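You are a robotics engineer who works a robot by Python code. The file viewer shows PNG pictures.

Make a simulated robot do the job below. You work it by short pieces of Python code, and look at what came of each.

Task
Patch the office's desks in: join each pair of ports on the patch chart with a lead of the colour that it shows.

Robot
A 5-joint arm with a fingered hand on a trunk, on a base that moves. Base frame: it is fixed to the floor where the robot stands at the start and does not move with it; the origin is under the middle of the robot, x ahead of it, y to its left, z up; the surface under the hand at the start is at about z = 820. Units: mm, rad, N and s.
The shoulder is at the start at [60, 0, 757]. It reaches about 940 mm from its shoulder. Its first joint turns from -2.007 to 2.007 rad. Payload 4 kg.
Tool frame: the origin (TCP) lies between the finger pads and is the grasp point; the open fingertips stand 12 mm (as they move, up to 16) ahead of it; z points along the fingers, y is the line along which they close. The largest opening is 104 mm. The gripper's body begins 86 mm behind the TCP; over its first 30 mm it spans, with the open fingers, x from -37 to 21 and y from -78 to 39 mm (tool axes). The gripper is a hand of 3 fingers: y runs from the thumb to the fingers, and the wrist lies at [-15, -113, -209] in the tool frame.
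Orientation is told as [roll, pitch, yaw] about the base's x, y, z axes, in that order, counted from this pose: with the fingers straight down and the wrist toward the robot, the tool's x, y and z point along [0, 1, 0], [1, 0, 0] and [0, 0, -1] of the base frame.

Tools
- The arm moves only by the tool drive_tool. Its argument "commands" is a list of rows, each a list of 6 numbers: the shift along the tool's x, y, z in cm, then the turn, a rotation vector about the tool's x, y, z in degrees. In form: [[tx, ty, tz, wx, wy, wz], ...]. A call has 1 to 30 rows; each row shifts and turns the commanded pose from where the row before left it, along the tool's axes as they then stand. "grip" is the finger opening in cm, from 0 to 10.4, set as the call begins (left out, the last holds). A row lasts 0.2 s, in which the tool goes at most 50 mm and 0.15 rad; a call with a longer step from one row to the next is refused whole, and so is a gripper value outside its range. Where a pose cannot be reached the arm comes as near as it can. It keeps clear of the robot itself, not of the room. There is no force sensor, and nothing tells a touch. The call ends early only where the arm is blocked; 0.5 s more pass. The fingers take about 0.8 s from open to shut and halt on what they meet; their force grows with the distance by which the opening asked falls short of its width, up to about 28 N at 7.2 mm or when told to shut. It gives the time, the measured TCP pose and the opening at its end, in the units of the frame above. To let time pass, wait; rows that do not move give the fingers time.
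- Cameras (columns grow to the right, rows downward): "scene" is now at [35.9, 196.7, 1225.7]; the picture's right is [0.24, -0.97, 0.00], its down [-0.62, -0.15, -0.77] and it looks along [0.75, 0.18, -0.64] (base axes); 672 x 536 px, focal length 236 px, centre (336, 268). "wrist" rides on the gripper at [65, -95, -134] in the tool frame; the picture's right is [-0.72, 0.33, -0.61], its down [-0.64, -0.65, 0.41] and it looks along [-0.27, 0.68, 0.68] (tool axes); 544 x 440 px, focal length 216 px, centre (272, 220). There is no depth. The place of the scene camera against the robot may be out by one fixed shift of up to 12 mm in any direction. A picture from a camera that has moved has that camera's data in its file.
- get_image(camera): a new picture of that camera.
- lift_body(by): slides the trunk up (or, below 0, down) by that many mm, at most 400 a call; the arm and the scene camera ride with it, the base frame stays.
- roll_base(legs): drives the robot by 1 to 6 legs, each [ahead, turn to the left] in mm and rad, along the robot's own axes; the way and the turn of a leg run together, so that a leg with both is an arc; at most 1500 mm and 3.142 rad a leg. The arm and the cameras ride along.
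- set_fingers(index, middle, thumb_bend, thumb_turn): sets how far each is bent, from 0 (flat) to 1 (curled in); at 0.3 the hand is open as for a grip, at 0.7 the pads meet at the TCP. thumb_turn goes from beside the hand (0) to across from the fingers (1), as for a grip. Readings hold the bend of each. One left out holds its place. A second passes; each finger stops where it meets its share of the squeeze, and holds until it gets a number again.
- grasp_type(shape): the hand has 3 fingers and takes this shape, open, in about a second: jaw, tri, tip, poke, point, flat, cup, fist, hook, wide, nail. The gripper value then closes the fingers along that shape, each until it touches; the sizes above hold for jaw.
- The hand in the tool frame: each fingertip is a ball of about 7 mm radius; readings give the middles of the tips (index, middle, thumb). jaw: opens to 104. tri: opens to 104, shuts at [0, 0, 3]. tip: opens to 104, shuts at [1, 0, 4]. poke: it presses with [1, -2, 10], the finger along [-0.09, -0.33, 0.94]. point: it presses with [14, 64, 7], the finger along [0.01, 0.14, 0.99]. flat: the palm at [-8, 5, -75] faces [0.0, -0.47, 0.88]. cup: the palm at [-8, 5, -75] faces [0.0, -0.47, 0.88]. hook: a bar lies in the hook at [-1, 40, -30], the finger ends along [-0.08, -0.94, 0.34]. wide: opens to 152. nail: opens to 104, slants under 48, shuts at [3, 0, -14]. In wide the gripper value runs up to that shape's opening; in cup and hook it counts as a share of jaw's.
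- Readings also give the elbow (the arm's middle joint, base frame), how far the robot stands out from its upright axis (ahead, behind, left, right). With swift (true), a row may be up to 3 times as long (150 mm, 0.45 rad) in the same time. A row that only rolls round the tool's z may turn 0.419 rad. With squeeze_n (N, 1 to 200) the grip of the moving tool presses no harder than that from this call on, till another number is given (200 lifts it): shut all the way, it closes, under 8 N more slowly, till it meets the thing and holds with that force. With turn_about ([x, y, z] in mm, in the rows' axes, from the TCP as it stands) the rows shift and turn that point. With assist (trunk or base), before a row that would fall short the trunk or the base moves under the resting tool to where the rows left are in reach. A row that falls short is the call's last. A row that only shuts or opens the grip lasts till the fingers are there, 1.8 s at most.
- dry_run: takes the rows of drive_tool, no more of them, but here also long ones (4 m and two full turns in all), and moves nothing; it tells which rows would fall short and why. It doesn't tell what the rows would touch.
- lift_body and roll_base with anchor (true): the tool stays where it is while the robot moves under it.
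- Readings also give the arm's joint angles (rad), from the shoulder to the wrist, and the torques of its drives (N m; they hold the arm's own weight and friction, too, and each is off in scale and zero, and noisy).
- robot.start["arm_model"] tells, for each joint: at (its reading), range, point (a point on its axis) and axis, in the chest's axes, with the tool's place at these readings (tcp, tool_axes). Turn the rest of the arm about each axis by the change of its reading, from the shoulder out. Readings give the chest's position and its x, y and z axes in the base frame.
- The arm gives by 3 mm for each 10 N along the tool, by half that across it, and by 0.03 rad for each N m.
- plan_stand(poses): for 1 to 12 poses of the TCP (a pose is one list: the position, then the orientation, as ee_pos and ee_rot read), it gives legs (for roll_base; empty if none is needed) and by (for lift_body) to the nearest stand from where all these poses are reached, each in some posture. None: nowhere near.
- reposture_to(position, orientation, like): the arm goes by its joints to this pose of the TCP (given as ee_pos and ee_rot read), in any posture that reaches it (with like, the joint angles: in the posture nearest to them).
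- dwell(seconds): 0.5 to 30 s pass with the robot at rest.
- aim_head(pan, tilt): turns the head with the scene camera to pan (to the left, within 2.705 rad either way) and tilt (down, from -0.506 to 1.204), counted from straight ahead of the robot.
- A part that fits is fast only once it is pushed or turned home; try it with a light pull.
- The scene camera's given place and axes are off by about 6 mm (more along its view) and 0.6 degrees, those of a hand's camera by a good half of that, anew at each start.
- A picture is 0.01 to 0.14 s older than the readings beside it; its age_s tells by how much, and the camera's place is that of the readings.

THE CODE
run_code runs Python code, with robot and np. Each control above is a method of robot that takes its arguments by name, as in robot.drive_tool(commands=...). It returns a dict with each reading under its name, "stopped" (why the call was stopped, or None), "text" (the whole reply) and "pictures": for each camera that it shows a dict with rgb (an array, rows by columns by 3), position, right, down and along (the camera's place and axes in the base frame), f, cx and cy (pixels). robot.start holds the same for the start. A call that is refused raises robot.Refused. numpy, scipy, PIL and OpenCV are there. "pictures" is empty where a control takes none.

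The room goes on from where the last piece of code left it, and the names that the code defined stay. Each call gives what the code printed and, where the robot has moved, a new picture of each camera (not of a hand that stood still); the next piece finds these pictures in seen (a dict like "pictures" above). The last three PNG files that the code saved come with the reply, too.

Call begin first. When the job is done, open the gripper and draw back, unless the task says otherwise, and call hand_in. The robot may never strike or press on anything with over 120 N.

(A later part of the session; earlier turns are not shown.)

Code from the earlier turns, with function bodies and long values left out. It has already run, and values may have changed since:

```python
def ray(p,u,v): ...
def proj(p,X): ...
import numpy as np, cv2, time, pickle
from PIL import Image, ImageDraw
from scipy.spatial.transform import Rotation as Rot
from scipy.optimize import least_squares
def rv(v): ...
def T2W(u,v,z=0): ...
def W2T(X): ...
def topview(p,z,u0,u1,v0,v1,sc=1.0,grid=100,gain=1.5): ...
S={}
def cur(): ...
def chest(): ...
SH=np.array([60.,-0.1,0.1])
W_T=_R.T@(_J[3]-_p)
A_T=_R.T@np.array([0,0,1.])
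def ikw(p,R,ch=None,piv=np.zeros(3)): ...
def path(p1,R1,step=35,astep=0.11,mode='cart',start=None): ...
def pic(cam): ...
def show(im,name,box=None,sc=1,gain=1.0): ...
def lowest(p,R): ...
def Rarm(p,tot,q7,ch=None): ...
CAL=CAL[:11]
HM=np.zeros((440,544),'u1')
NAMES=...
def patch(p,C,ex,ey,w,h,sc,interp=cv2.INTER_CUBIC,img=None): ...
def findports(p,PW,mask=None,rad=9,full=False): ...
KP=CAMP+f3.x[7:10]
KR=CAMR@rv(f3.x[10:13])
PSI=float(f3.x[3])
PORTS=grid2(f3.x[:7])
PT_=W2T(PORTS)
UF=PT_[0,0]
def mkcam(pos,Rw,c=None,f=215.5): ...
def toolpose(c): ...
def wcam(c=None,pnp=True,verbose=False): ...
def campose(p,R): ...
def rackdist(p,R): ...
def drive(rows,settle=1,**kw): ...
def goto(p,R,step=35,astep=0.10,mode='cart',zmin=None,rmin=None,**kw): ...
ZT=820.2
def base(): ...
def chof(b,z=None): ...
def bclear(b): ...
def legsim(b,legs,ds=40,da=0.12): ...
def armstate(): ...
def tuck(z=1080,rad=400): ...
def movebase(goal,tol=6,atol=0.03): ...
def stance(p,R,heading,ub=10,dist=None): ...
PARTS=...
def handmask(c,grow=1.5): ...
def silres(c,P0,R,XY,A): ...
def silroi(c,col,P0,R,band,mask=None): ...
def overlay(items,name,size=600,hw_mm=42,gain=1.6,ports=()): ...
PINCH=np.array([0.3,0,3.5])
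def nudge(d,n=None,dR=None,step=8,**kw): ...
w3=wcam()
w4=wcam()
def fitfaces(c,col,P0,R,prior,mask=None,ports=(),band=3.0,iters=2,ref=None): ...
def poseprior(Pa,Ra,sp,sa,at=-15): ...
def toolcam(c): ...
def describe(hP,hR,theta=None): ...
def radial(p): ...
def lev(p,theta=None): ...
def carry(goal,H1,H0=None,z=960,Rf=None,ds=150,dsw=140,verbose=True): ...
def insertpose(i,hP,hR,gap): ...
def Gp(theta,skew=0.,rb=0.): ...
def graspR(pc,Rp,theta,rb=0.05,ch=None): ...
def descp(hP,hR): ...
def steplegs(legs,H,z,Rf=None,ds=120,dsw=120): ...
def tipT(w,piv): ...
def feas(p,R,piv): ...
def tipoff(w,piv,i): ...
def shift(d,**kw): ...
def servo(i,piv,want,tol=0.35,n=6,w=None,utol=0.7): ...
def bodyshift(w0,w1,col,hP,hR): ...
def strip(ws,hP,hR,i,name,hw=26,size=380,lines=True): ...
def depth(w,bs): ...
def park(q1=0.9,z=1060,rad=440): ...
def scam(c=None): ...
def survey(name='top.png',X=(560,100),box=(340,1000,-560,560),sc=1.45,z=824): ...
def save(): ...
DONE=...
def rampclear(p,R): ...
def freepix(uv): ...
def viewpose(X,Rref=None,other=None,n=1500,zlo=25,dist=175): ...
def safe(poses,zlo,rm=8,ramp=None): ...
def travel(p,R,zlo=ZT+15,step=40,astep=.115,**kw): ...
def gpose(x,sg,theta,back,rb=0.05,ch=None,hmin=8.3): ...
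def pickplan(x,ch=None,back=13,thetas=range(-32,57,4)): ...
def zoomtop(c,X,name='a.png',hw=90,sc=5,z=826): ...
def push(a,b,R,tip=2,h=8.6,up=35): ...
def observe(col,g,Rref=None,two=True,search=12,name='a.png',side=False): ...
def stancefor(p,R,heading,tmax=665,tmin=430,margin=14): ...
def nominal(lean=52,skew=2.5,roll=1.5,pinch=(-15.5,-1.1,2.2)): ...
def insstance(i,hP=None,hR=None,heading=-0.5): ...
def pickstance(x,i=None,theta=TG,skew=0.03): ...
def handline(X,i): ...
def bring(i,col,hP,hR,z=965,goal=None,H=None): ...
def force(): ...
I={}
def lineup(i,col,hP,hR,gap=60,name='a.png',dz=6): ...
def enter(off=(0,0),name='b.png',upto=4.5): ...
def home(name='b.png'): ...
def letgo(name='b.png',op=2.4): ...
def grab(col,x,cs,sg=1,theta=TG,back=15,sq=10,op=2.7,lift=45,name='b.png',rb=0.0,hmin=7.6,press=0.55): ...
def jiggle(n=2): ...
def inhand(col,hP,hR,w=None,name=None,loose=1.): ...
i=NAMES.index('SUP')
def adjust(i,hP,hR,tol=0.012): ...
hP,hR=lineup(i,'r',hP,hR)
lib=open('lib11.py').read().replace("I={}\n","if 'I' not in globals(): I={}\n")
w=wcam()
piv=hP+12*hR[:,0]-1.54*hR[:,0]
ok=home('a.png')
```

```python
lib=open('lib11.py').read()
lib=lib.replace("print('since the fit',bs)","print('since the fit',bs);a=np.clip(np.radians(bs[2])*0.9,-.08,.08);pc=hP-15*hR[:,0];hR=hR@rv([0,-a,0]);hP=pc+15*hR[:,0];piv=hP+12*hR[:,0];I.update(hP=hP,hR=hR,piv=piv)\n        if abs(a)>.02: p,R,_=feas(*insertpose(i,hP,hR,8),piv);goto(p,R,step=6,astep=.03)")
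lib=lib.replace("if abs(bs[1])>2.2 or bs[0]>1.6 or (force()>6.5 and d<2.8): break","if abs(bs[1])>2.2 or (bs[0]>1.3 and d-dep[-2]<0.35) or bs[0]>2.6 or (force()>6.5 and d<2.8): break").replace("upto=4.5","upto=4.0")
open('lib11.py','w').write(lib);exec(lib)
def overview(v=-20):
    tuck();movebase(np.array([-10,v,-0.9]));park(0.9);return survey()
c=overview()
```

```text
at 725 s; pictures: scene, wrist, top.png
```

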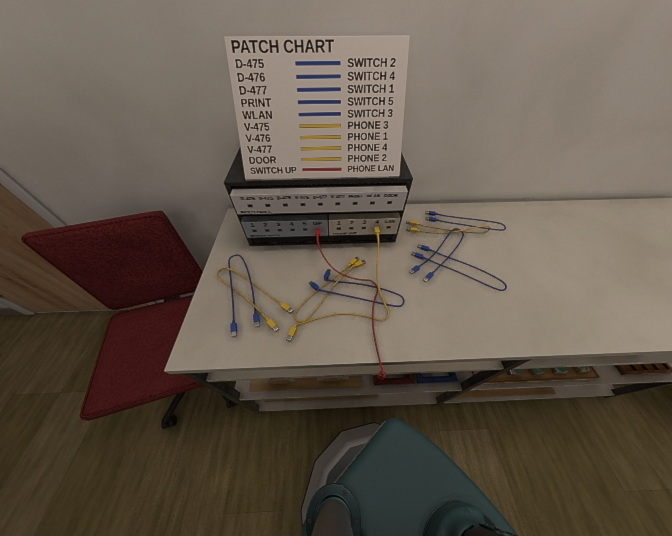

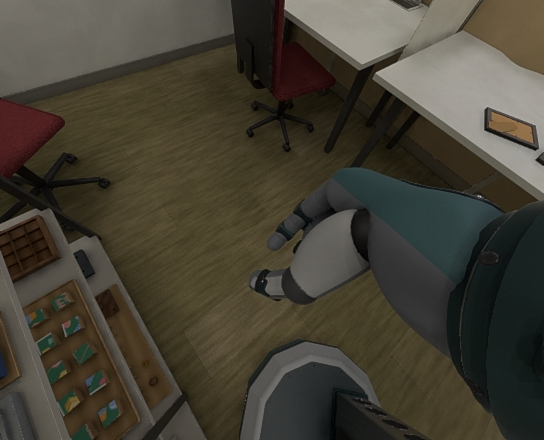

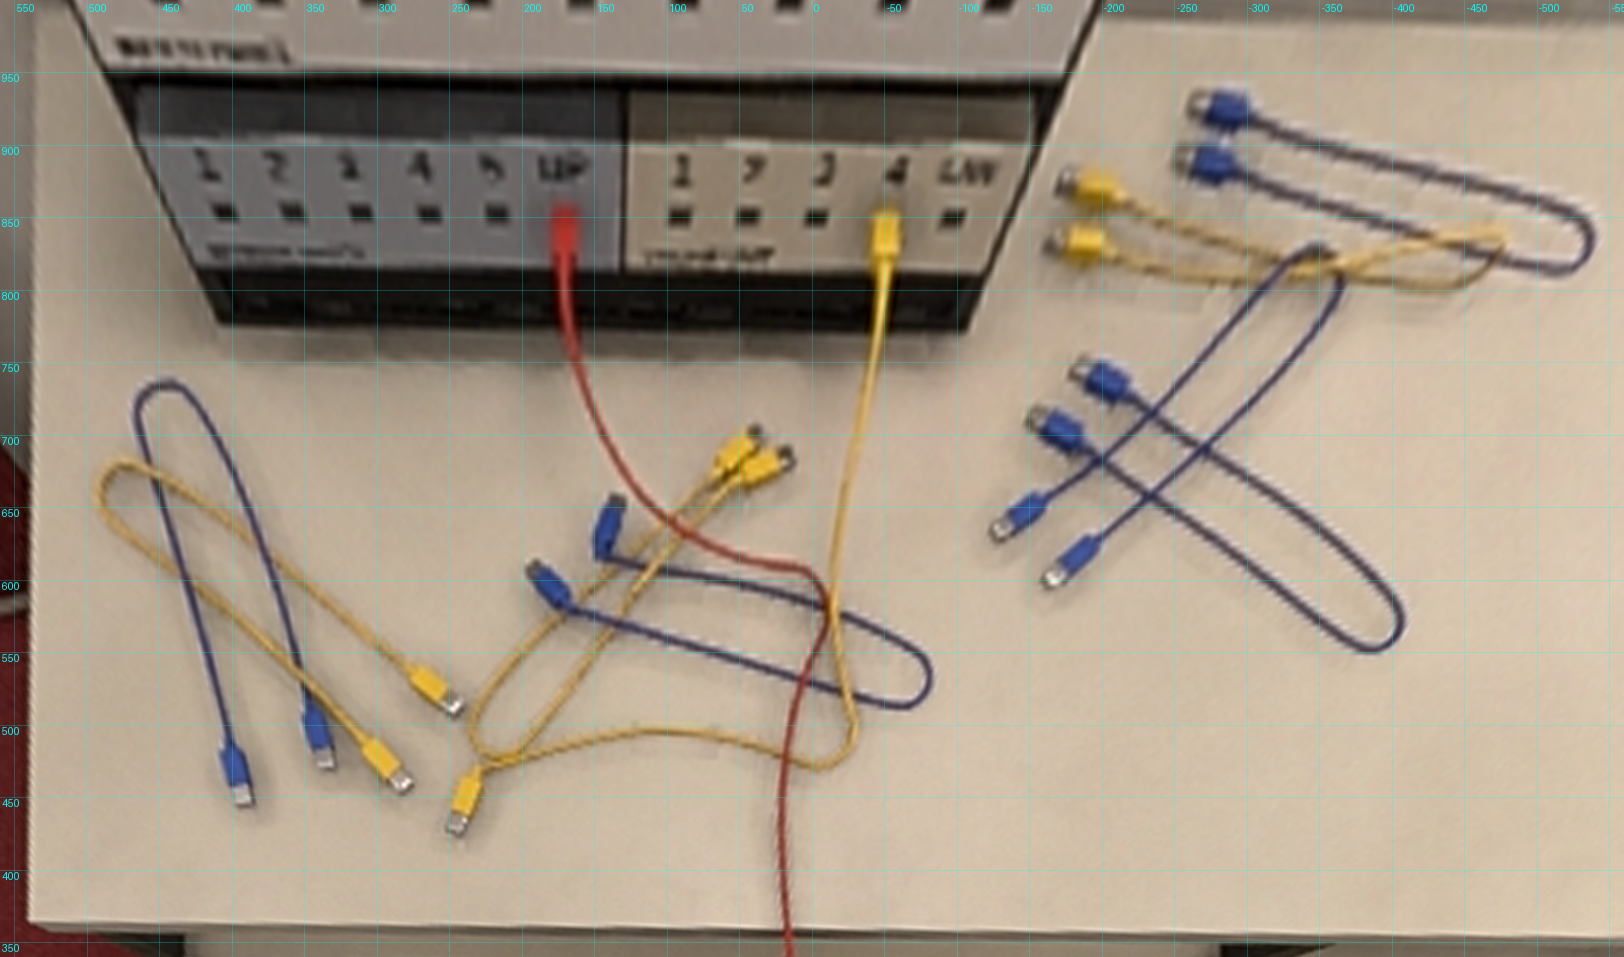

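```python
print(movebase(np.array([-130,-170,-0.5])))
X=T2W(310,15,800)
def viewair(X,p,tot,q7):
    R=Rarm(p,tot,q7);return proj(campose(p,R),X),lowest(p,R),ikw(p,R)[:2]
vp=viewpose(X+[0,0,10],Rarm(X,2.4,0));travel(*vp[:2]);w1=wcam()
vp=viewpose(X+[0,0,10],other=vp[2]);travel(*vp[:2]);w2=wcam()
def crop2(cs,X,name='a.png',hw=70,sc=4):
    ims=[]
    for c in cs:
        ce=proj(c,X).astype(int);I_=show(c,None,np.r_[ce-hw,ce+hw],sc,1.6);d=ImageDraw.Draw(I_,'RGBA')
        for a in range((ce[0]-hw)//20*20+20,ce[0]+hw,20): xx=(a-ce[0]+hw)*sc;d.line([(xx,0),(xx,2*hw*sc)],fill=(0,255,255,60));d.text((xx+2,0),str(a),fill='cyan')
        for a in range((ce[1]-hw)//20*20+20,ce[1]+hw,20): yy=(a-ce[1]+hw)*sc;d.line([(0,yy),(2*hw*sc,yy)],fill=(0,255,255,60));d.text((0,yy),str(a),fill='cyan')
        ims.append(np.array(I_))
    show(np.hstack(ims),name)
crop2([w1,w2],X)
```

```text
[-130.443 -171.059   -0.504]
at 742 s; pictures: scene, wrist, a.png
```

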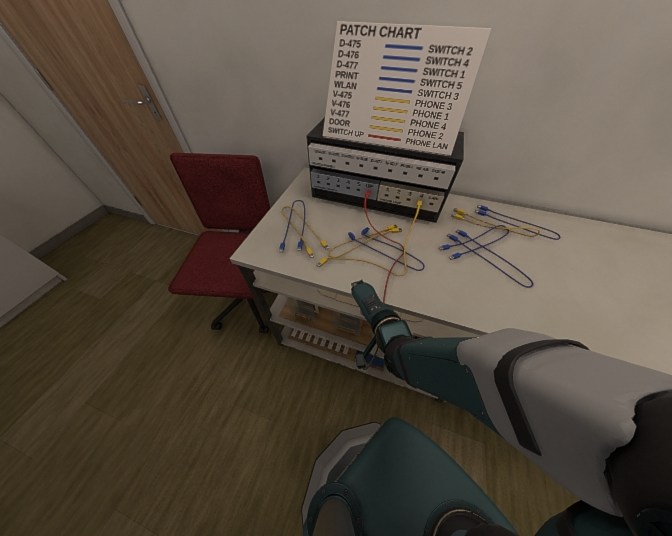

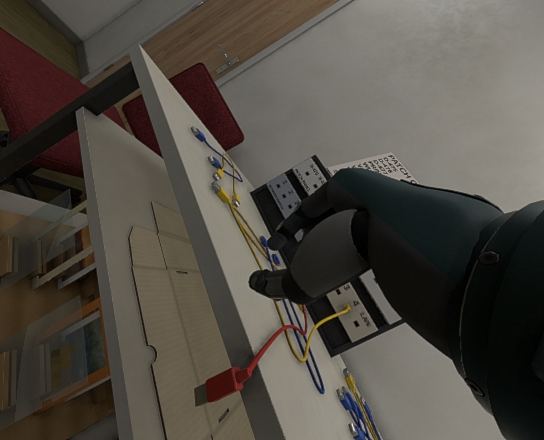

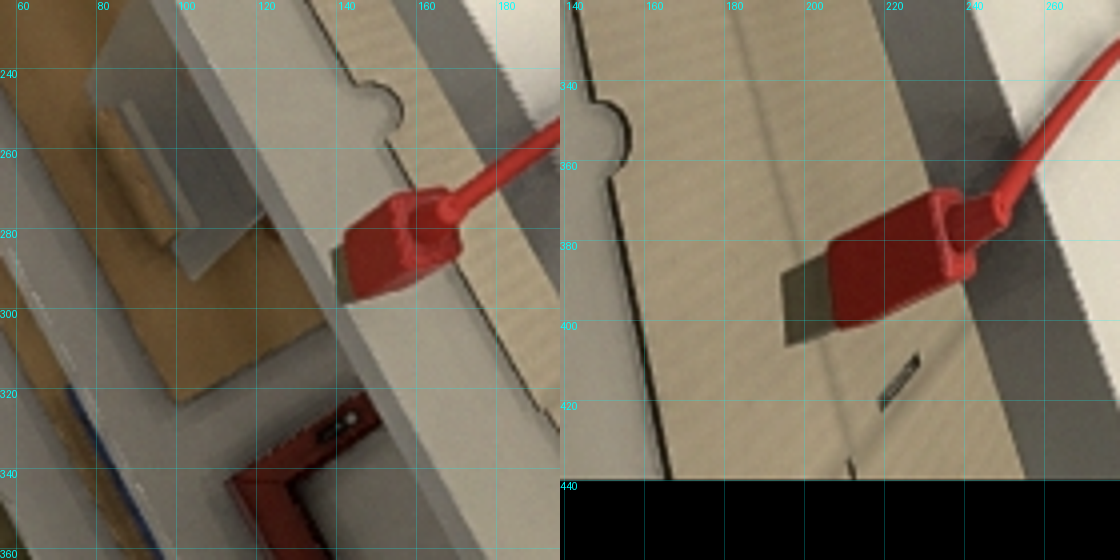

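```python
lib=r'''
def tri(cs,uvs):
    A=0;b=0
    for c,uv in zip(cs,uvs):
        o,d=ray(c,*uv);M=np.eye(3)-np.outer(d,d);A=A+M;b=b+M@o
    return np.linalg.solve(A,b)
def fitfree(cs,col,front,rear,rolls=np.arange(0,180,30),name='a.png'):
    ex=front-rear;ex/=np.linalg.norm(ex);ey=np.cross([0,0,1.] if abs(ex[2])<.8 else T2W(1,0,0),ex);ey/=np.linalg.norm(ey);Rb=np.stack([ex,ey,np.cross(ex,ey)],1)
    masks=[handmask(c) for c in cs];out=[];P0=(front+rear)/2+ex*18
    rois=[silroi(c,col,P0,Rb,7,m) for c,m in zip(cs,masks)]
    for r0 in rolls:
        R=Rb@rv([np.radians(r0),0,0]);pose=lambda y:(P0+y[:3],R@rv(y[3:]))
        f=least_squares(lambda y:np.concatenate([silres(c,*pose(y),*roi) for c,roi in zip(cs,rois)]),np.zeros(6),x_scale=[1,1,1,.05,.05,.05],loss='soft_l1',f_scale=.25,max_nfev=25);out.append((f.cost,)+pose(f.x))
    out.sort(key=lambda o:o[0]);print([round(o[0],1) for o in out]);P,R=out[0][1:]
    if R[2,2]<0: R=R@rv([np.pi,0,0])
    if name: overlay([(c,P,R) for c in cs],name,size=450,hw_mm=40)
    return P,R
def xof(P,R):
    e=Rot.from_matrix(rv([0,0,-PSI])@R).as_euler('xyz');t=W2T(P);return np.array([t[0],t[1],e[2],t[2]-ZT-5.9,-e[1],e[0]])
'''
open('lib11.py','a').write(lib);exec(lib)
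PARTS_all=list(PARTS)
re=tri([w1,w2],[(168.5,275),(249,372)]);fr=tri([w1,w2],[(147,289),(208,389)]);print(W2T(re),W2T(fr),np.linalg.norm(re-fr))
PARTS=PARTS_all[:2];Pp,Rp=fitfree([w1,w2],'r',fr,re);PARTS=list(PARTS_all);print(W2T(Pp),W2T(Rp.T))
for fl in(0,1):
    for th in range(-90,91,15):
        Rq=Rp@rv([np.pi*fl,0,0]);R=Rq@Gp(np.radians(th));a=W2T(R@A_T);p=Pp-15*Rp[:,0]-R@PINCH
        print(fl,th,'radial %.0f tot %.0f'%(np.degrees(np.arctan2(a[1],a[0])),np.degrees(np.arccos(a[2]))),'cam',W2T(p+R@KP).round(),'wrist',W2T(p+R@W_T).round())
```

```text
[330.967  11.396 821.569] [329.619  12.586 785.621] 35.99288405703068
[np.float64(25.5), np.float64(25.8), np.float64(25.8), np.float64(31.6), np.float64(38.5), np.float64(38.5)]
[330.464  11.473 786.259] [[-0.064  0.015 -0.998]
 [-0.229 -0.973  0.   ]
 [-0.971  0.228  0.066]]
0 -90 radial 72 tot 37 cam [ 366. -101.  657.] wrist [277. -93. 590.]
0 -75 radial 54 tot 41 cam [327. -92. 647.] wrist [225. -80. 605.]
0 -60 radial 40 tot 48 cam [288. -82. 647.] wrist [178. -69. 633.]
0 -45 radial 32 tot 58 cam [250. -74. 658.] wrist [140. -60. 673.]
0 -30 radial 27 tot 69 cam [215. -65. 678.] wrist [113. -54. 721.]
0 -15 radial 24 tot 81 cam [188. -59. 707.] wrist [ 99. -51. 775.]
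0 0 radial 24 tot 93 cam [168. -54. 742.] wrist [100. -51. 831.]
0 15 radial 25 tot 105 cam [158. -52. 782.] wrist [114. -54. 884.]
0 30 radial 29 tot 116 cam [158. -52. 822.] wrist [142. -61. 932.]
0 45 radial 36 tot 127 cam [169. -54. 862.] wrist [180. -70. 971.]
0 60 radial 46 tot 136 cam [189. -59. 897.] wrist [227. -81. 999.]
0 75 radial 62 tot 142 cam [217. -66. 925.] wrist [ 280.  -93. 1013.]
0 90 radial 82 tot 143 cam [251. -74. 945.] wrist [ 334. -106. 1012.]
1 -90 radial -98 tot 37 cam [279. 127. 666.] wrist [359. 121. 588.]
1 -75 radial -118 tot 38 cam [316. 119. 651.] wrist [412. 109. 596.]
1 -60 radial -134 tot 44 cam [355. 110. 646.] wrist [462.  97. 617.]
1 -45 radial -144 tot 53 cam [395. 100. 651.] wrist [505.  87. 651.]
1 -30 radial -151 tot 64 cam [431.  92. 667.] wrist [538.  79. 696.]
1 -15 radial -155 tot 75 cam [462.  84. 692.] wrist [558.  75. 747.]
1 0 radial -156 tot 87 cam [486.  79. 724.] wrist [565.  73. 803.]
1 15 radial -156 tot 99 cam [501.  75. 762.] wrist [558.  75. 858.]
1 30 radial -153 tot 111 cam [506.  74. 802.] wrist [536.  80. 909.]
1 45 radial -148 tot 122 cam [501.  75. 842.] wrist [503.  88. 953.]
1 60 radial -140 tot 132 cam [485.  79. 880.] wrist [460.  98. 987.]
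1 75 radial -126 tot 139 cam [461.  85. 912.] wrist [ 410.  109. 1008.]
1 90 radial -108 tot 143 cam [430.  92. 936.] wrist [ 356.  122. 1014.]
at 742 s; pictures: a.png
```

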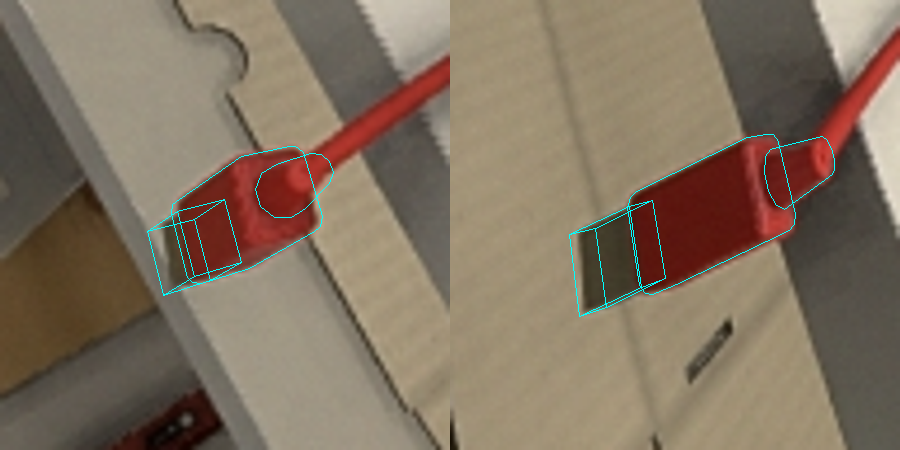

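```python
lib=r'''
def refit(cs,col,P,R):
    global PARTS
    old=PARTS;PARTS=old[:2]
    try:
        for band in(6,3):
            rois=[silroi(c,col,P,R,band,handmask(c)) for c in cs];pose=lambda y:(P+y[:3],R@rv(y[3:]))
            f=least_squares(lambda y:np.r_[np.concatenate([silres(c,*pose(y),*roi) for c,roi in zip(cs,rois)]),y[3:]/.2],np.zeros(6),x_scale=[1,1,1,.05,.05,.05],loss='soft_l1',f_scale=.25,max_nfev=25);P,R=pose(f.x)
    finally: PARTS=old
    return P,R
def feasnear(p,R):
    return feas(p,R,PINCH)
'''
open('lib11.py','a').write(lib);exec(lib)
TA=np.radians(50);R=Rp@Gp(TA,0.01);gp=Pp-15*Rp[:,0]+0.3*Rp[:,2]-R@PINCH
b,t=stance(gp,R,-0.9,dist=430);print(b,bclear(b),ikw(gp,R,chof(b)))
tuck();print(movebase(b));p,Rf,err=feas(gp,R,PINCH);print(err)
drive([[0]*6],grip=2.8,squeeze_n=200)
pre=p-Rf[:,2]*45;goto(pre+[0,0,110],Rf,mode='joint',zmin=850);goto(pre,Rf,step=20)
w3=wcam();P2,R2=refit([w1,w2,w3],'r',Pp,Rp);print(W2T(P2),W2T(Pp),Rot.from_matrix(Rp.T@R2).as_rotvec())
R=R2@Gp(TA,0.01);gp=P2-15*R2[:,0]+0.3*R2[:,2]-R@PINCH;p,Rf,err=feas(gp,R,PINCH)
nudge(p-Rf[:,2]*12-w3['tp'],step=8);w=wcam();nudge(p-w['tp'],step=4);w4=wcam();print(w4['tp']-p)
hP=w4['tR'].T@(P2-w4['tp']);hR=w4['tR'].T@R2;print(descp(hP,hR))
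overlay([(w3,P2,R2),(w4,P2,R2)],'a.png',size=500,hw_mm=36)
```

```text
[-178.931 -291.654   -0.9  ] 227.4057175731213 (array([-1.57 ,  0.504,  2.028, -0.253, -0.892]), True, array([[-0.785, -0.223,  0.578],
       [-0.186,  0.975,  0.124],
       [-0.591, -0.01 , -0.806]]), np.float64(-6.74180297680429e-08))
Traceback (most recent call last):
  File "code64", line 18, in <module>
    tuck();print(movebase(b));p,Rf,err=feas(gp,R,PINCH);print(err)
    ~~~~^^
ValueError: way out of reach at 0.50 [-1.105 -0.046  2.567 -0.633 -0.316]
at 742 s; pictures: none, as the robot has not moved
```

```python
lib=open('lib5.py').read()
old=lib[lib.index("def tuck("):lib.index("def movebase(")]
new=r'''def tuck(z=1060,rad=440):
    p,R=cur();c,C=chest();sh=c+C@SH;tot,q7=armstate();e=p[:2]-sh[:2];r_=np.linalg.norm(e);e/=r_
    if p[2]<z-60:
        for rr,tt in((max(r_-40,min(r_,rad)),tot),(r_,tot),(r_,tot+.25),(r_+30,tot+.4),(r_-80,tot)):
            a=np.r_[sh[:2]+e*rr,z-60]
            try: path(a,Rarm(a,tt,q7))
            except ValueError: continue
            if rackdist(a,Rarm(a,tt,q7))[0]<8: continue
            goto(a,Rarm(a,tt,q7),settle=0);break
        else: raise ValueError('cannot lift')
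    p=np.r_[sh[:2]+e*rad,z];goto(p,Rarm(p,2.6,np.clip(q7,-1.3,1.3)),mode='joint',step=42,astep=.125,settle=0)
'''
open('lib5.py','w').write(lib.replace(old,new));exec(new)
tuck();print(movebase(b));p,Rf,err=feas(gp,R,PINCH);print(err)
drive([[0]*6],grip=2.8,squeeze_n=200)
pre=p-Rf[:,2]*45;goto(pre+[0,0,110],Rf,mode='joint',zmin=850);goto(pre,Rf,step=20)
w3=wcam();P2,R2=refit([w1,w2,w3],'r',Pp,Rp);print(W2T(P2),W2T(Pp),Rot.from_matrix(Rp.T@R2).as_rotvec())
R=R2@Gp(TA,0.01);gp=P2-15*R2[:,0]+0.3*R2[:,2]-R@PINCH;p,Rf,err=feas(gp,R,PINCH)
nudge(p-Rf[:,2]*12-w3['tp'],step=8);w=wcam();nudge(p-w['tp'],step=4);w4=wcam();print(w4['tp']-p)
hP=w4['tR'].T@(P2-w4['tp']);hR=w4['tR'].T@R2;print(descp(hP,hR))
overlay([(w3,P2,R2),(w4,P2,R2)],'a.png',size=500,hw_mm=36)
```

```text
[-177.227 -296.13    -0.894]
-0.005710511287181893
[331.068  11.388 785.897] [330.464  11.473 786.259] [-0.009  0.016 -0.003]
[ 0.362 -0.935  0.898]
pinch [-15.87   1.02   0.26] skew 0.6 roll -0.4 lean 51.1
at 760 s; pictures: scene, wrist, a.png
```

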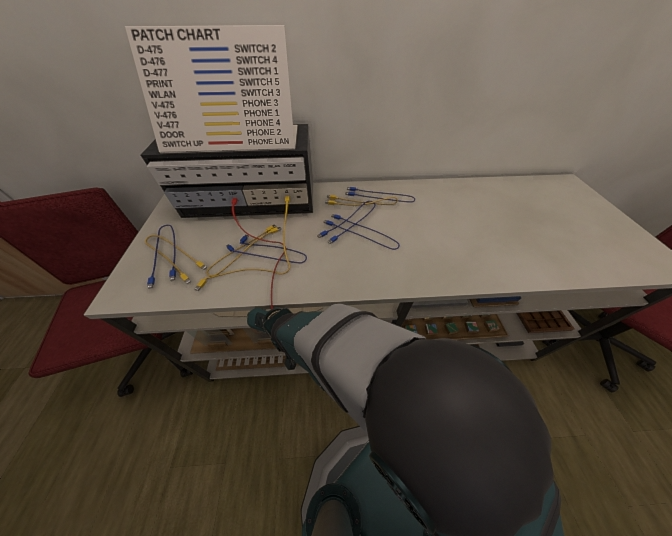

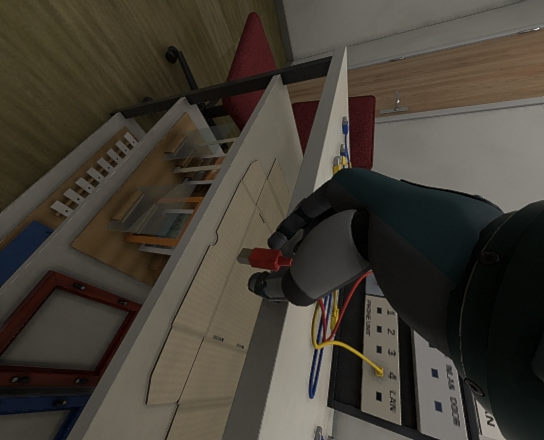

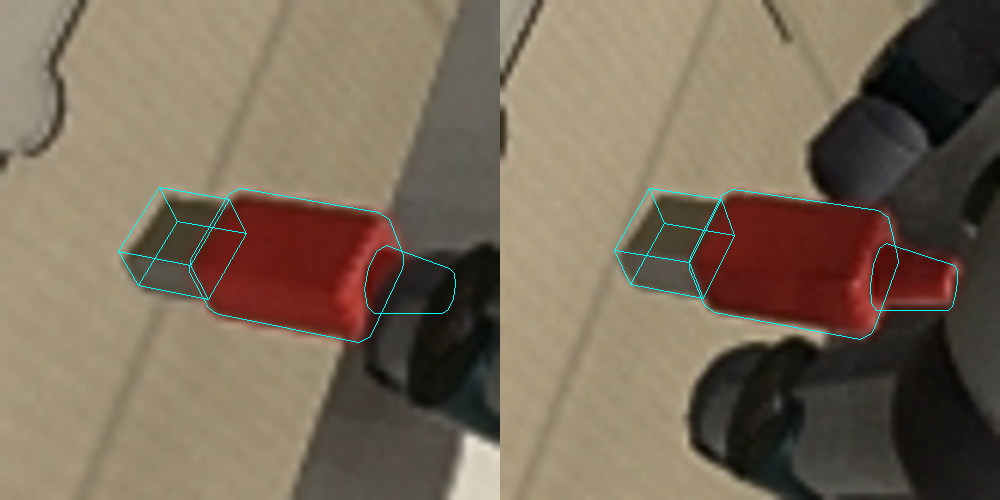

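```python
drive([[0]*6]*2,grip=1.35);drive([[0]*6]*2,grip=0,squeeze_n=10);I['grasp']=(hP,hR);print(S['opening'],S['fingertips'])
wg=wcam(pnp=False)
nudge(T2W(0,0,75),step=15)
p=T2W(430,20,940);goto(p,lev(p,np.radians(10)),step=20,astep=.08)
p=T2W(520,20,975);goto(p,lev(p,np.radians(75)),step=20,astep=.08)
hP,hR,w=inhand('r',hP,hR);overlay([(toolcam(wg),*I['grasp']),(toolcam(w),hP,hR)],'c.png',size=450,hw_mm=28)
i=NAMES.index('PLAN')
hP,hR,wh=bring(i,'r',hP,hR,goal=insstance(i,*nominal(49)))
hP,hR=lineup(i,'r',hP,hR,name='b.png')
```

```text
13.4 [[1.9, 12.0, 3.9], [-9.1, -2.1, -58.4], [0.4, -13.0, 2.2]]
in hand: pinch [-15.74   0.59  -0.08] skew -1.5 roll 0.0 lean 51.9 rms 18 | prior pinch [-15.87   0.05   0.26] skew 0.9 roll -0.4 lean 51.1
legs [[-200.0, 0.0], [0.0, 1.33], [333.98, 0.0], [0.0, -1.93], [-570.15, 0.0], [0.0, 0.99], [110.0, 0.0]]
Traceback (most recent call last):
  File "code66", line 9, in <module>
    hP,hR,wh=bring(i,'r',hP,hR,goal=insstance(i,*nominal(49)))
             ~~~~~^^^^^^^^^^^^^^^^^^^^^^^^^^^^^^^^^^^^^^^^^^^^
ValueError: target out of reach [ 0.408  0.285  2.561 -1.276  1.571]
at 803 s; pictures: scene, wrist, c.png
```

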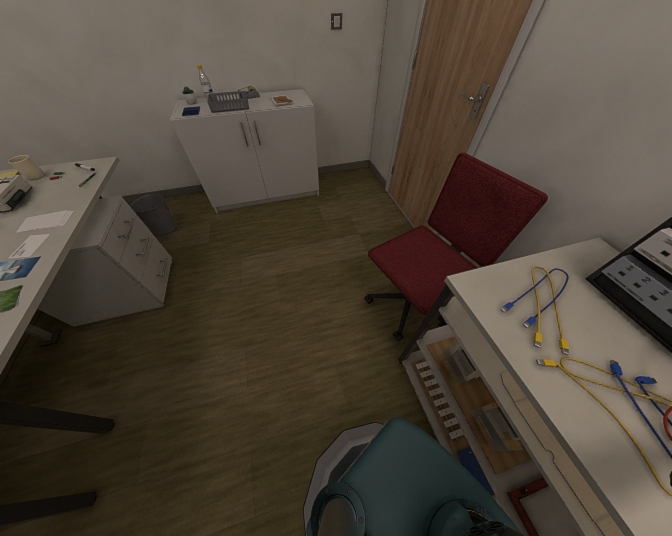

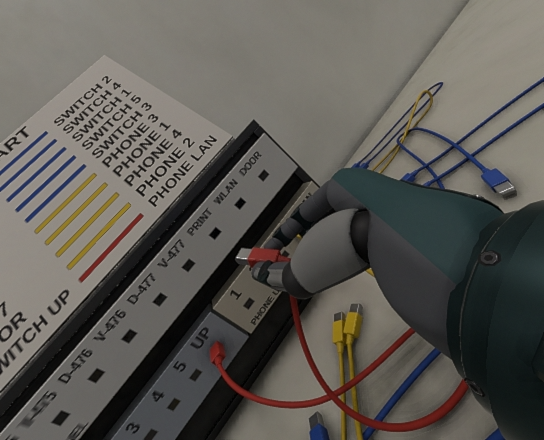

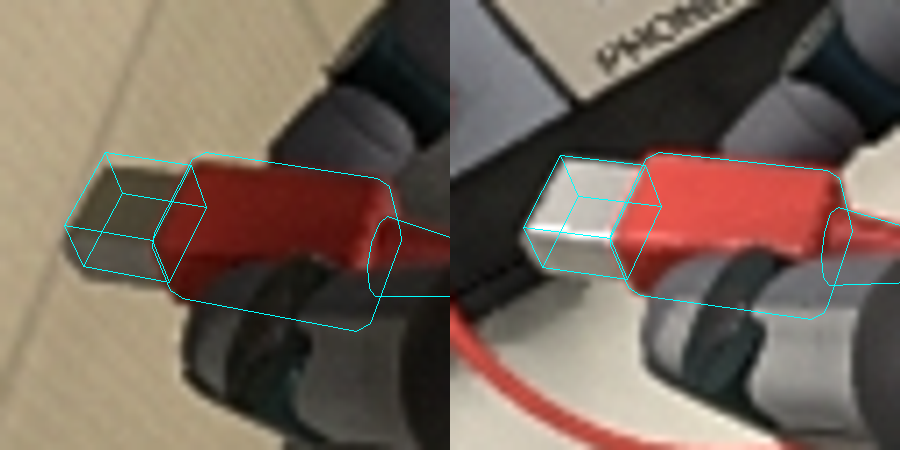

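```python
lib=open('lib10.py').read()
lib=lib.replace("Rf=lambda p: lev(p,np.radians(90))","Rf=levc")
lib+=r'''
def levc(p):
    for th in(88,78,68,58,48,35,20):
        R=lev(p,np.radians(th));q,ok,_,_=ikw(p,R)
        if ok and q[2]<2.42: break
    return R
'''
open('lib10.py','w').write(lib);exec(lib)
print(base(),W2T(cur()[0]))
hP,hR,wh=bring(i,'r',hP,hR,goal=insstance(i,*nominal(49)),H=(np.array([570,0.]),np.array([600,-30.])))
hP,hR=lineup(i,'r',hP,hR,name='b.png')
```

```text
[0.317 4.967 0.454] [633.406  38.728 975.6  ]
legs [[0.0, -1.94], [-567.09, 0.0], [0.0, 0.99], [110.0, 0.0]]
base [ 50.968 520.991  -0.494] goal [ 50.    517.541  -0.5  ] wall 84 sim 48
in hand: pinch [-16.4    0.63  -0.06] skew -1.1 roll -0.3 lean 57.6 rms 16 | prior pinch [-15.88   0.45   0.26] skew 0.9 roll -0.4 lean 51.1
stand: (array([ 0.282,  0.883,  1.201, -0.068,  1.198]), np.float64(0.02602586698119674)) True
in hand: pinch [-16.6    0.57  -0.12] skew -1.5 roll 1.3 lean 55.3 rms 15 | prior pinch [-15.88   0.45   0.26] skew 0.9 roll -0.4 lean 51.1
in hand: pinch [-16.57   0.56  -0.16] skew -1.5 roll 1.0 lean 55.4 rms 15 | prior pinch [-15.88   0.45   0.26] skew 0.9 roll -0.4 lean 51.1
stand err 0.002 [ 0.283  0.885  1.187 -0.043  1.161] True
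at 853 s; pictures: scene, wrist, a.png, b.png
```

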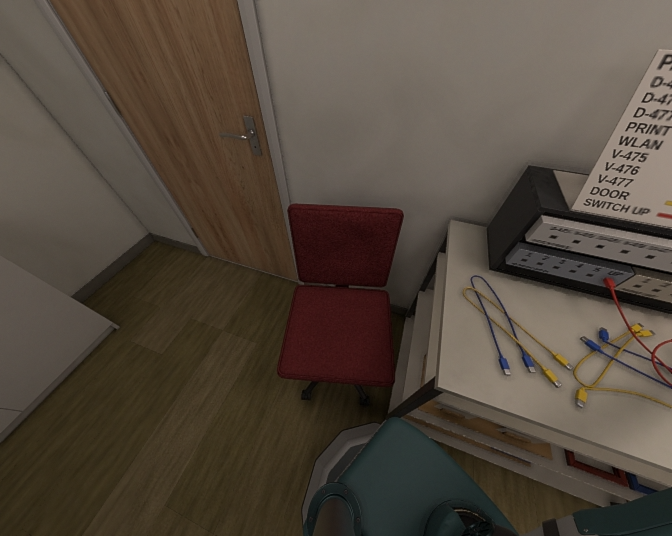

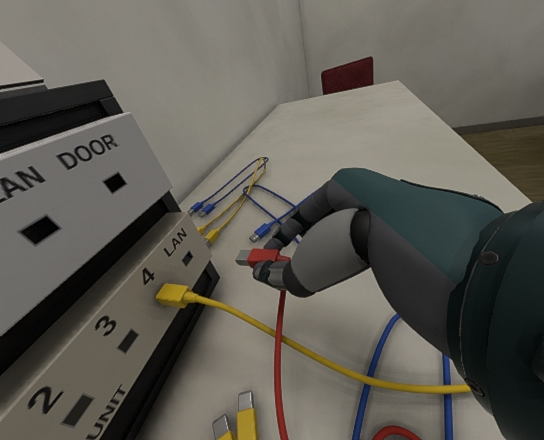

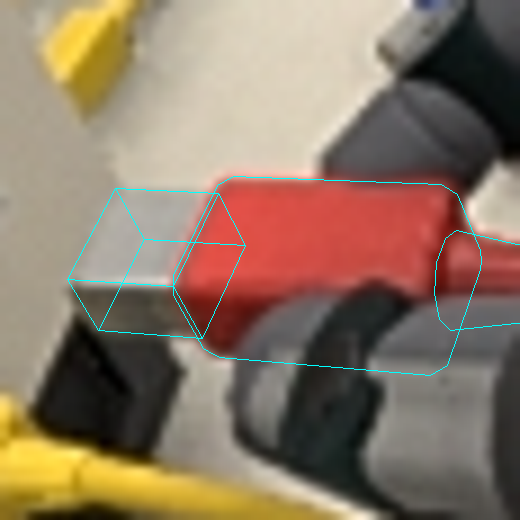

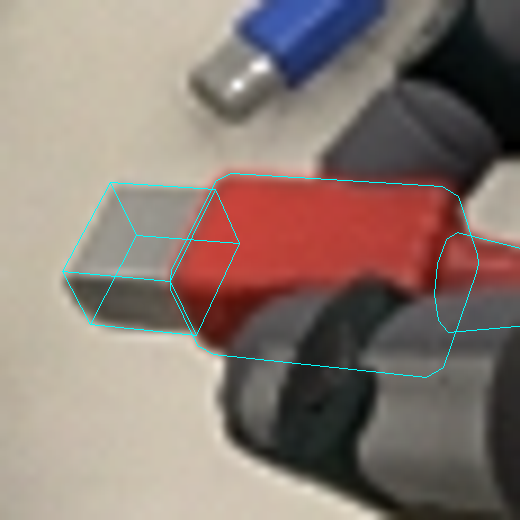

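```python
ok=enter(name='a.png');print(ok)
if ok:
    ok=home(None);print(ok)
    if ok: letgo()
```

```text
since the fit [-0.287  0.016 -0.031]
start [-2.548  0.345 -0.138] F -0.3 ports 3
  [-1.525  0.642 -0.231] [ 0.015 -0.066  0.12 ] depth -1.5 F -0.3
  [ 0.736  0.257 -0.228] [ 0.038 -0.231  0.45 ] depth 0.7 F -0.5
  [ 1.243 -0.179  0.558] [ 0.171  0.239 -0.624] depth 1.1 F 1.3
  [ 2.668 -0.454  0.193] [ 0.445  0.179 -0.407] depth 2.2 F 2.9
  [ 5.674 -0.488 -0.004] [0.671 0.049 0.342] depth 5.0 F 3.2
True
  [ 7.512 -0.668  0.48 ] [1.568 0.379 0.338] depth 6.0 F 5.3
  [ 8.364 -0.767 -0.012] [ 2.081  0.043 -0.78 ] depth 6.4 F 9.0
  [ 9.286 -0.593  0.13 ] [ 2.513  0.204 -1.8  ] depth 6.9 F 12.8
  [10.093 -0.396  0.174] [ 2.768  0.185 -1.633] depth 7.5 F 16.3
  [12.932 -0.069  0.498] [ 2.795  0.123 -1.638] depth 10.3 F 14.1
  [14.58  -0.044  0.733] [ 2.708  0.29  -1.979] depth 12.0 F 18.1
  [15.132 -0.002  0.714] [ 3.091  0.226 -1.61 ] depth 12.2 F 21.8
True
pulled with 4.3 N [13.19   0.448 -0.303]
gap to the panel 0.0
at 872 s; pictures: scene, wrist, a.png, b.png
```

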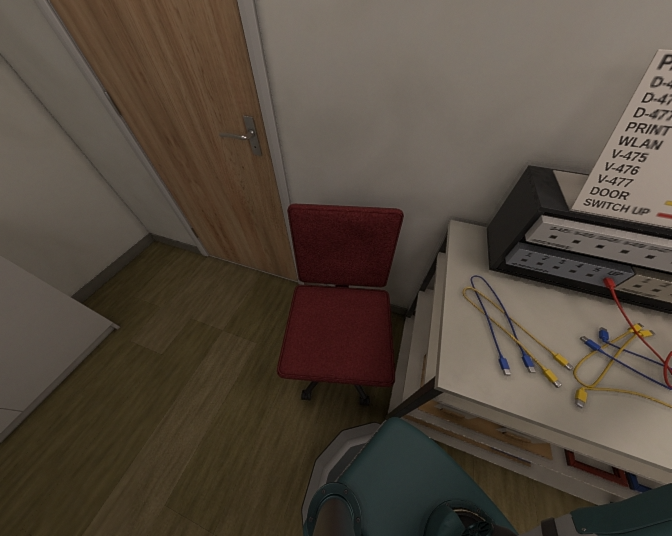

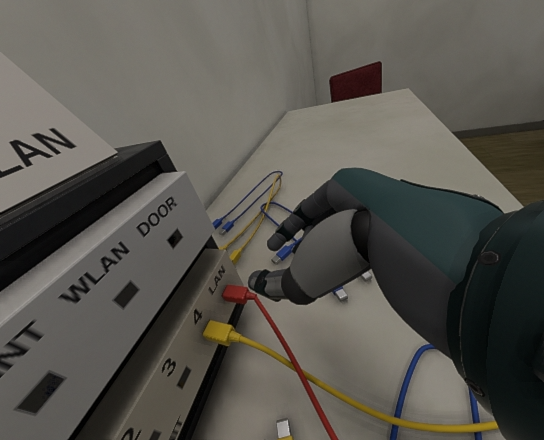

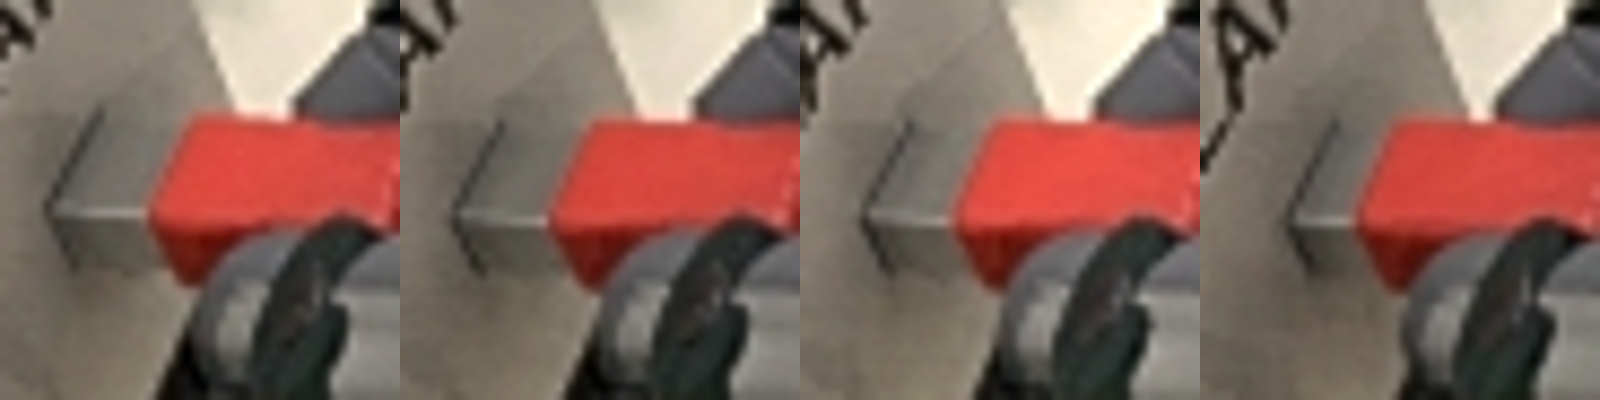

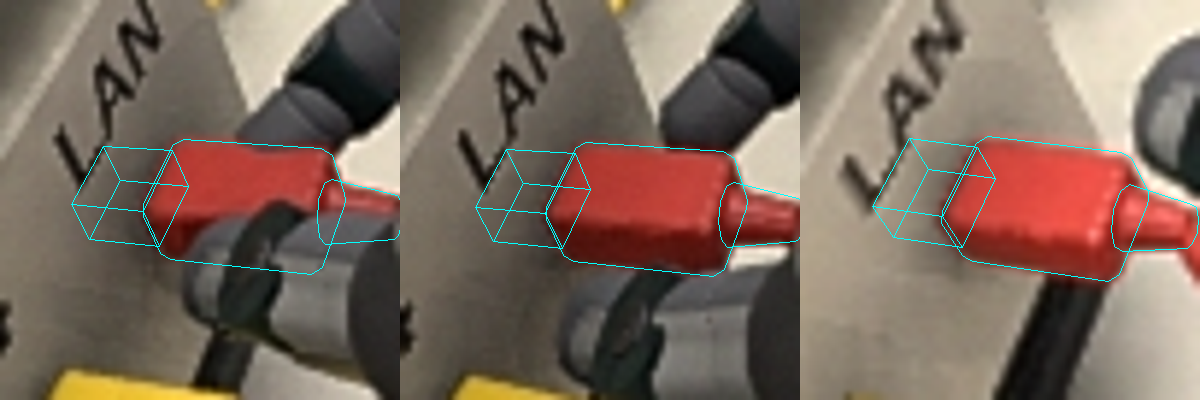

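```python
CC=[wcam(c) for c in CAL[:11]]
EX=-T2W(0,1,0);EY=np.array([0,0,-1.])
LAB=[PORTS[k]+[0,0,23.5] for k in range(20)]+[T2W(UF,v,z) for v,z in((374,987),(340,987),(316,987),(372,892),(340,892),(310,892),(108,892),(70,892))]
LW=[(40,17)]*9+[(18,21)]*5+[(30,21)]+[(18,21)]*4+[(34,19)]+[(28,12)]*3+[(30,11)]*5
TPL=[]
for C,(w_,h_) in zip(LAB,LW):
    acc=0;ws_=0
    for c in CC:
        if (C-c['position'])@c['along']<30: continue
        im,uv=patch(c,C,EX,EY,w_,h_,3)
        if uv.min()<2 or uv[...,0].max()>542 or uv[...,1].max()>438 or patch(c,C,EX,EY,w_,h_,3,cv2.INTER_NEAREST,HM)[0].any(): continue
        J=np.stack([uv[0,1]-uv[0,0],uv[1,0]-uv[0,0]]);wt=np.linalg.svd(J)[1][1]**4;g=im.astype('f4').mean(-1);acc=acc+g/np.percentile(g,80)*wt;ws_+=wt
    TPL.append((acc/ws_).astype('f4') if ws_ else None)
print([t is None for t in TPL])
can=np.zeros((200,1600),'f4');xx=0;yy=0
for t in TPL:
    if t is None: continue
    if xx+t.shape[1]>1600: xx=0;yy+=70
    can[yy:yy+t.shape[0],xx:xx+t.shape[1]]=t;xx+=t.shape[1]+6
show(np.clip(can*200,0,255).astype('u1'),'a.png')
lib=r'''
def findlabels(p,mask=None,rad=4):
    out={};H,W=p['rgb'].shape[:2];sc=3
    for k,(C,(w_,h_),T) in enumerate(zip(LAB,LW,TPL)):
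        if T is None or (C-p['position'])@p['along']<30: continue
        c=proj(p,C)
        if not(6<c[0]<W-6 and 6<c[1]<H-6): continue
        im,uv=patch(p,C,EX,EY,w_+2*rad,h_+2*rad,sc);r=rad*sc;inn=uv[r:-r,r:-r]
        if inn.min()<1 or inn[...,0].max()>W-1 or inn[...,1].max()>H-1: continue
        if mask is not None and patch(p,C,EX,EY,w_,h_,sc,cv2.INTER_NEAREST,mask)[0].any(): continue
        sv=np.linalg.svd(np.stack([inn[0,1]-inn[0,0],inn[1,0]-inn[0,0]]))[1]*sc
        if sv[1]<0.3: continue
        m=cv2.matchTemplate(im.astype('f4').mean(-1),T,cv2.TM_CCOEFF_NORMED);_,mx,_,(x,y)=cv2.minMaxLoc(m)
        if mx<0.8 or not(0<x<m.shape[1]-1 and 0<y<m.shape[0]-1): continue
        Z=m[y-1:y+2,x-1:x+2];g=np.array([Z[1,2]-Z[1,0],Z[2,1]-Z[0,1]])/2;xy=(Z[2,2]+Z[0,0]-Z[0,2]-Z[2,0])/4
        Hs=np.array([[Z[1,2]+Z[1,0]-2*Z[1,1],xy],[xy,Z[2,1]+Z[0,1]-2*Z[1,1]]]);d=np.clip(-np.linalg.solve(Hs,g),-1,1)
        out[k]=proj(p,C+(x+d[0]-r)/sc*EX+(y+d[1]-r)/sc*EY)
    return out
def wcam(c=None,pnp=True,verbose=False,labels=True):
    c=c or pic('wrist'); p,R=toolpose(c); cc=mkcam(p+R@KP,R@KR,c); n=0
    if pnp:
        o=findports(cc,PORTS,HM,rad=4);o={k:v for k,v in o.items() if NAMES[k] not in DONE};l=findlabels(cc,HM) if labels else {};n=len(o)+len(l)
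        if n>=2:
            X=np.array([PORTS[k] for k in o]+[LAB[k] for k in l]);uv=np.array(list(o.values())+list(l.values()));sg=np.r_[[.12]*len(o),[.2]*len(l)][:,None]
            def res(k):
                R2=rv(k[3:])@R; return np.r_[((proj(mkcam(p+k[:3]+R2@KP,R2@KR),X)-uv)/sg).ravel(),k/np.array([.7,.7,.7,.0012,.0012,.0012])]
            f=least_squares(res,np.zeros(6),x_scale=[1,1,1,.002,.002,.002],loss='soft_l1',f_scale=1.5); k=f.x
            if verbose: print('pnp',len(o),len(l),k[:3],k[3:]*1000,'rms',np.sqrt((res(k)[:-6]**2).mean()))
            p=p+k[:3];R=rv(k[3:])@R; cc=mkcam(p+R@KP,R@KR,c)
    cc['tp']=p;cc['tR']=R;cc['np']=n
    return cc
'''
open('lib12.py','w').write(lib);exec(lib)
for raw in(pic('wrist'),):
    a=wcam(raw,verbose=True,labels=False);b_=wcam(raw,verbose=True);print(b_['tp']-a['tp'])
for c in (I['w0'],I['w'],wh,I['wref']):
    l=findlabels(c,HM);print(c['np'],{k:np.round(v-proj(c,LAB[k]),2).tolist() for k,v in l.items()})
c=overview()
```

```text
[False, False, False, False, False, False, False, False, False, False, False, False, False, False, False, False, False, False, False, False, False, False, False, False, False, False, False, False]
pnp 4 0 [ 0.138 -0.211 -0.084] [ 0.199  0.187 -0.405] rms 0.2382261583223142
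pnp 4 5 [ 0.014 -0.215 -0.103] [ 0.281  0.42  -1.078] rms 0.7390128720782656
[-0.124 -0.004 -0.018]
3 {8: [-0.38, -0.11], 17: [-0.49, -0.04], 18: [-0.38, -0.06], 19: [-0.3, -0.01]}
3 {8: [-0.45, -0.02], 17: [-0.49, -0.12], 18: [-0.4, -0.08], 19: [-0.33, 0.02]}
0 {7: [0.58, -0.42], 8: [0.33, -0.2], 16: [0.51, -0.76], 17: [0.32, -0.52], 18: [0.22, -0.38], 19: [0.09, -0.24], 27: [0.33, -0.66]}
0 {8: [-0.38, -1.2], 16: [-0.46, -2.03], 17: [-0.47, -1.46], 18: [-0.45, -1.15], 19: [-0.39, -0.9]}
at 889 s; pictures: scene, wrist, a.png, top.png
```

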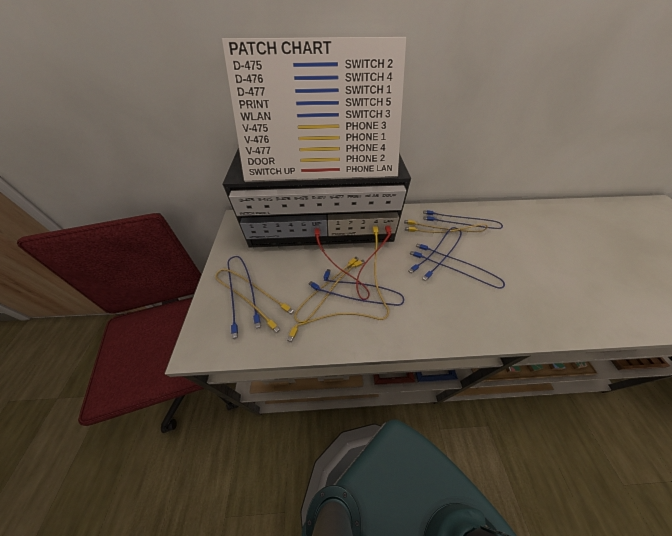

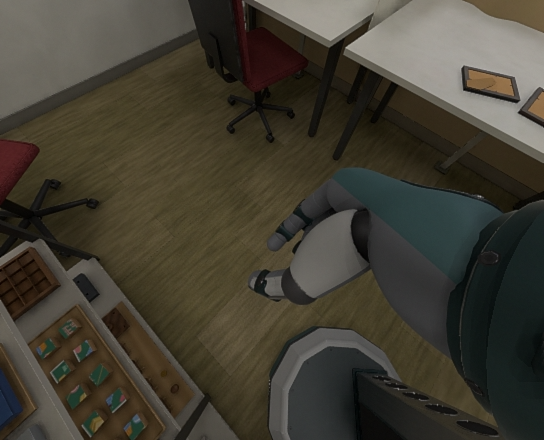

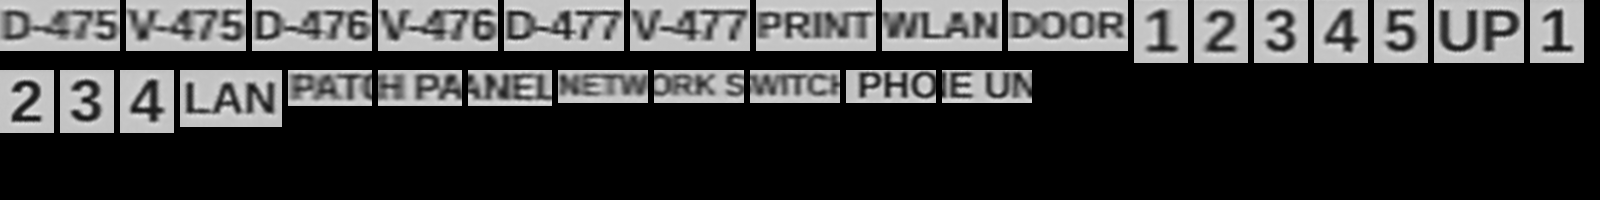

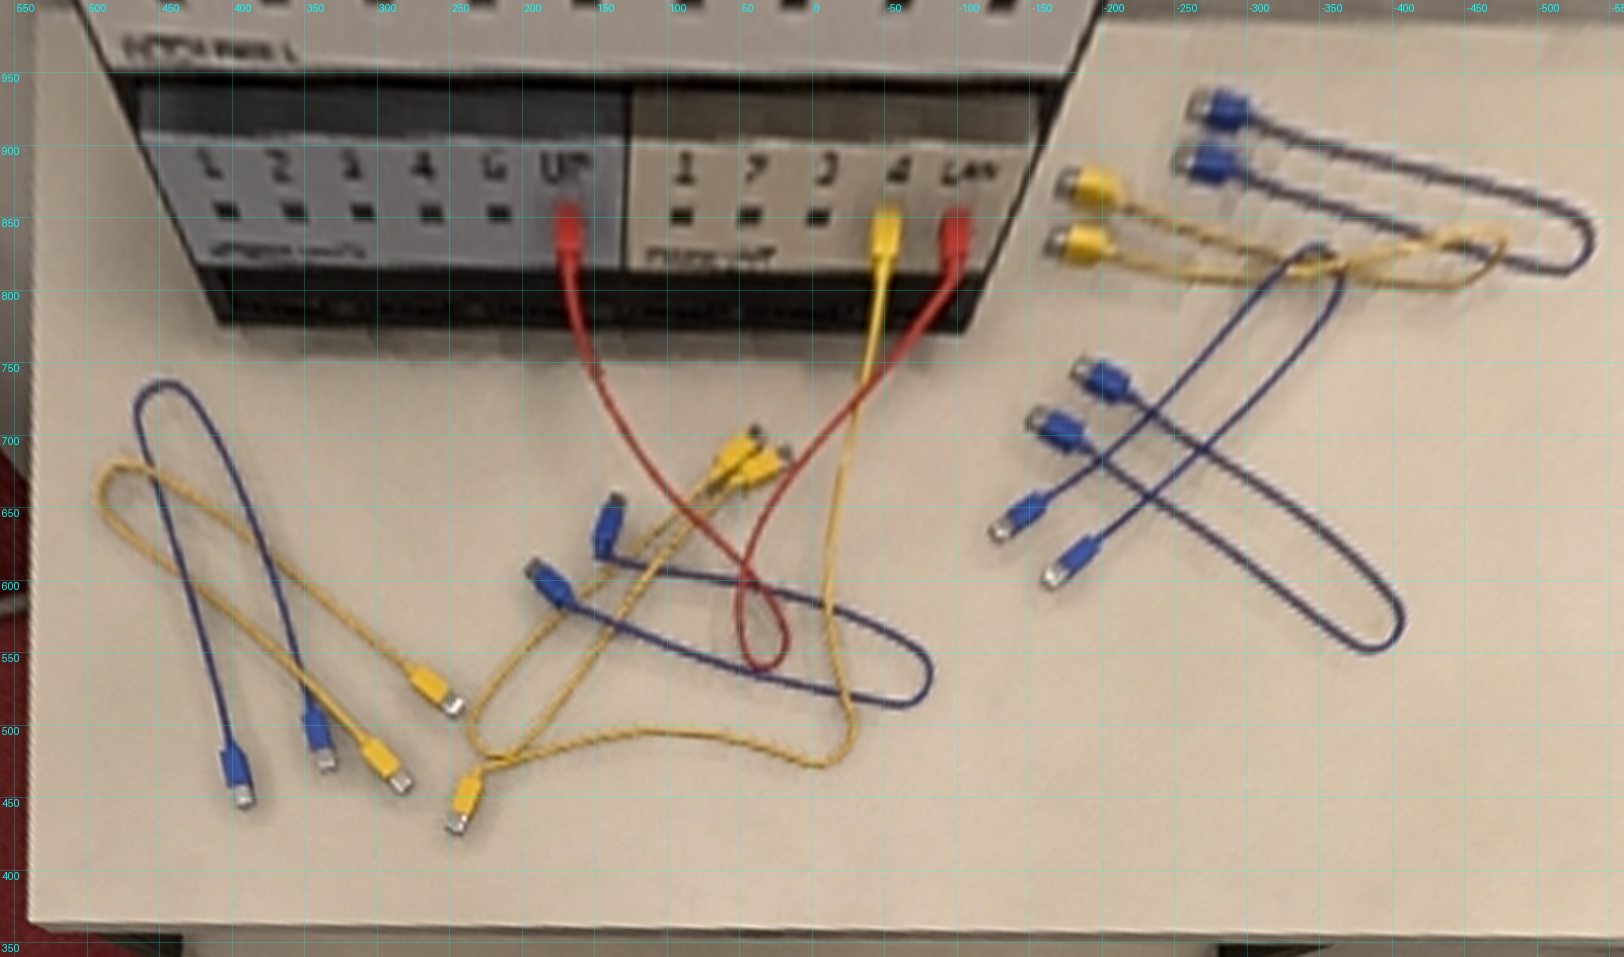

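```python
LAB=[L+T2W(0.42,0,0) for L in LAB]
X=T2W(640,110,826);vp=viewpose(X,Rarm(X,2.5,0.2),zlo=110,dist=230);travel(*vp[:2]);w=wcam(verbose=True)
topview(w,826,440,760,-40,320,3,20,1.5).save('a.png')
```

```text
pnp 10 16 [0.441 0.003 0.296] [-1.36  -0.671 -0.685] rms 0.38958087761844257
at 898 s; pictures: scene, wrist, a.png
```

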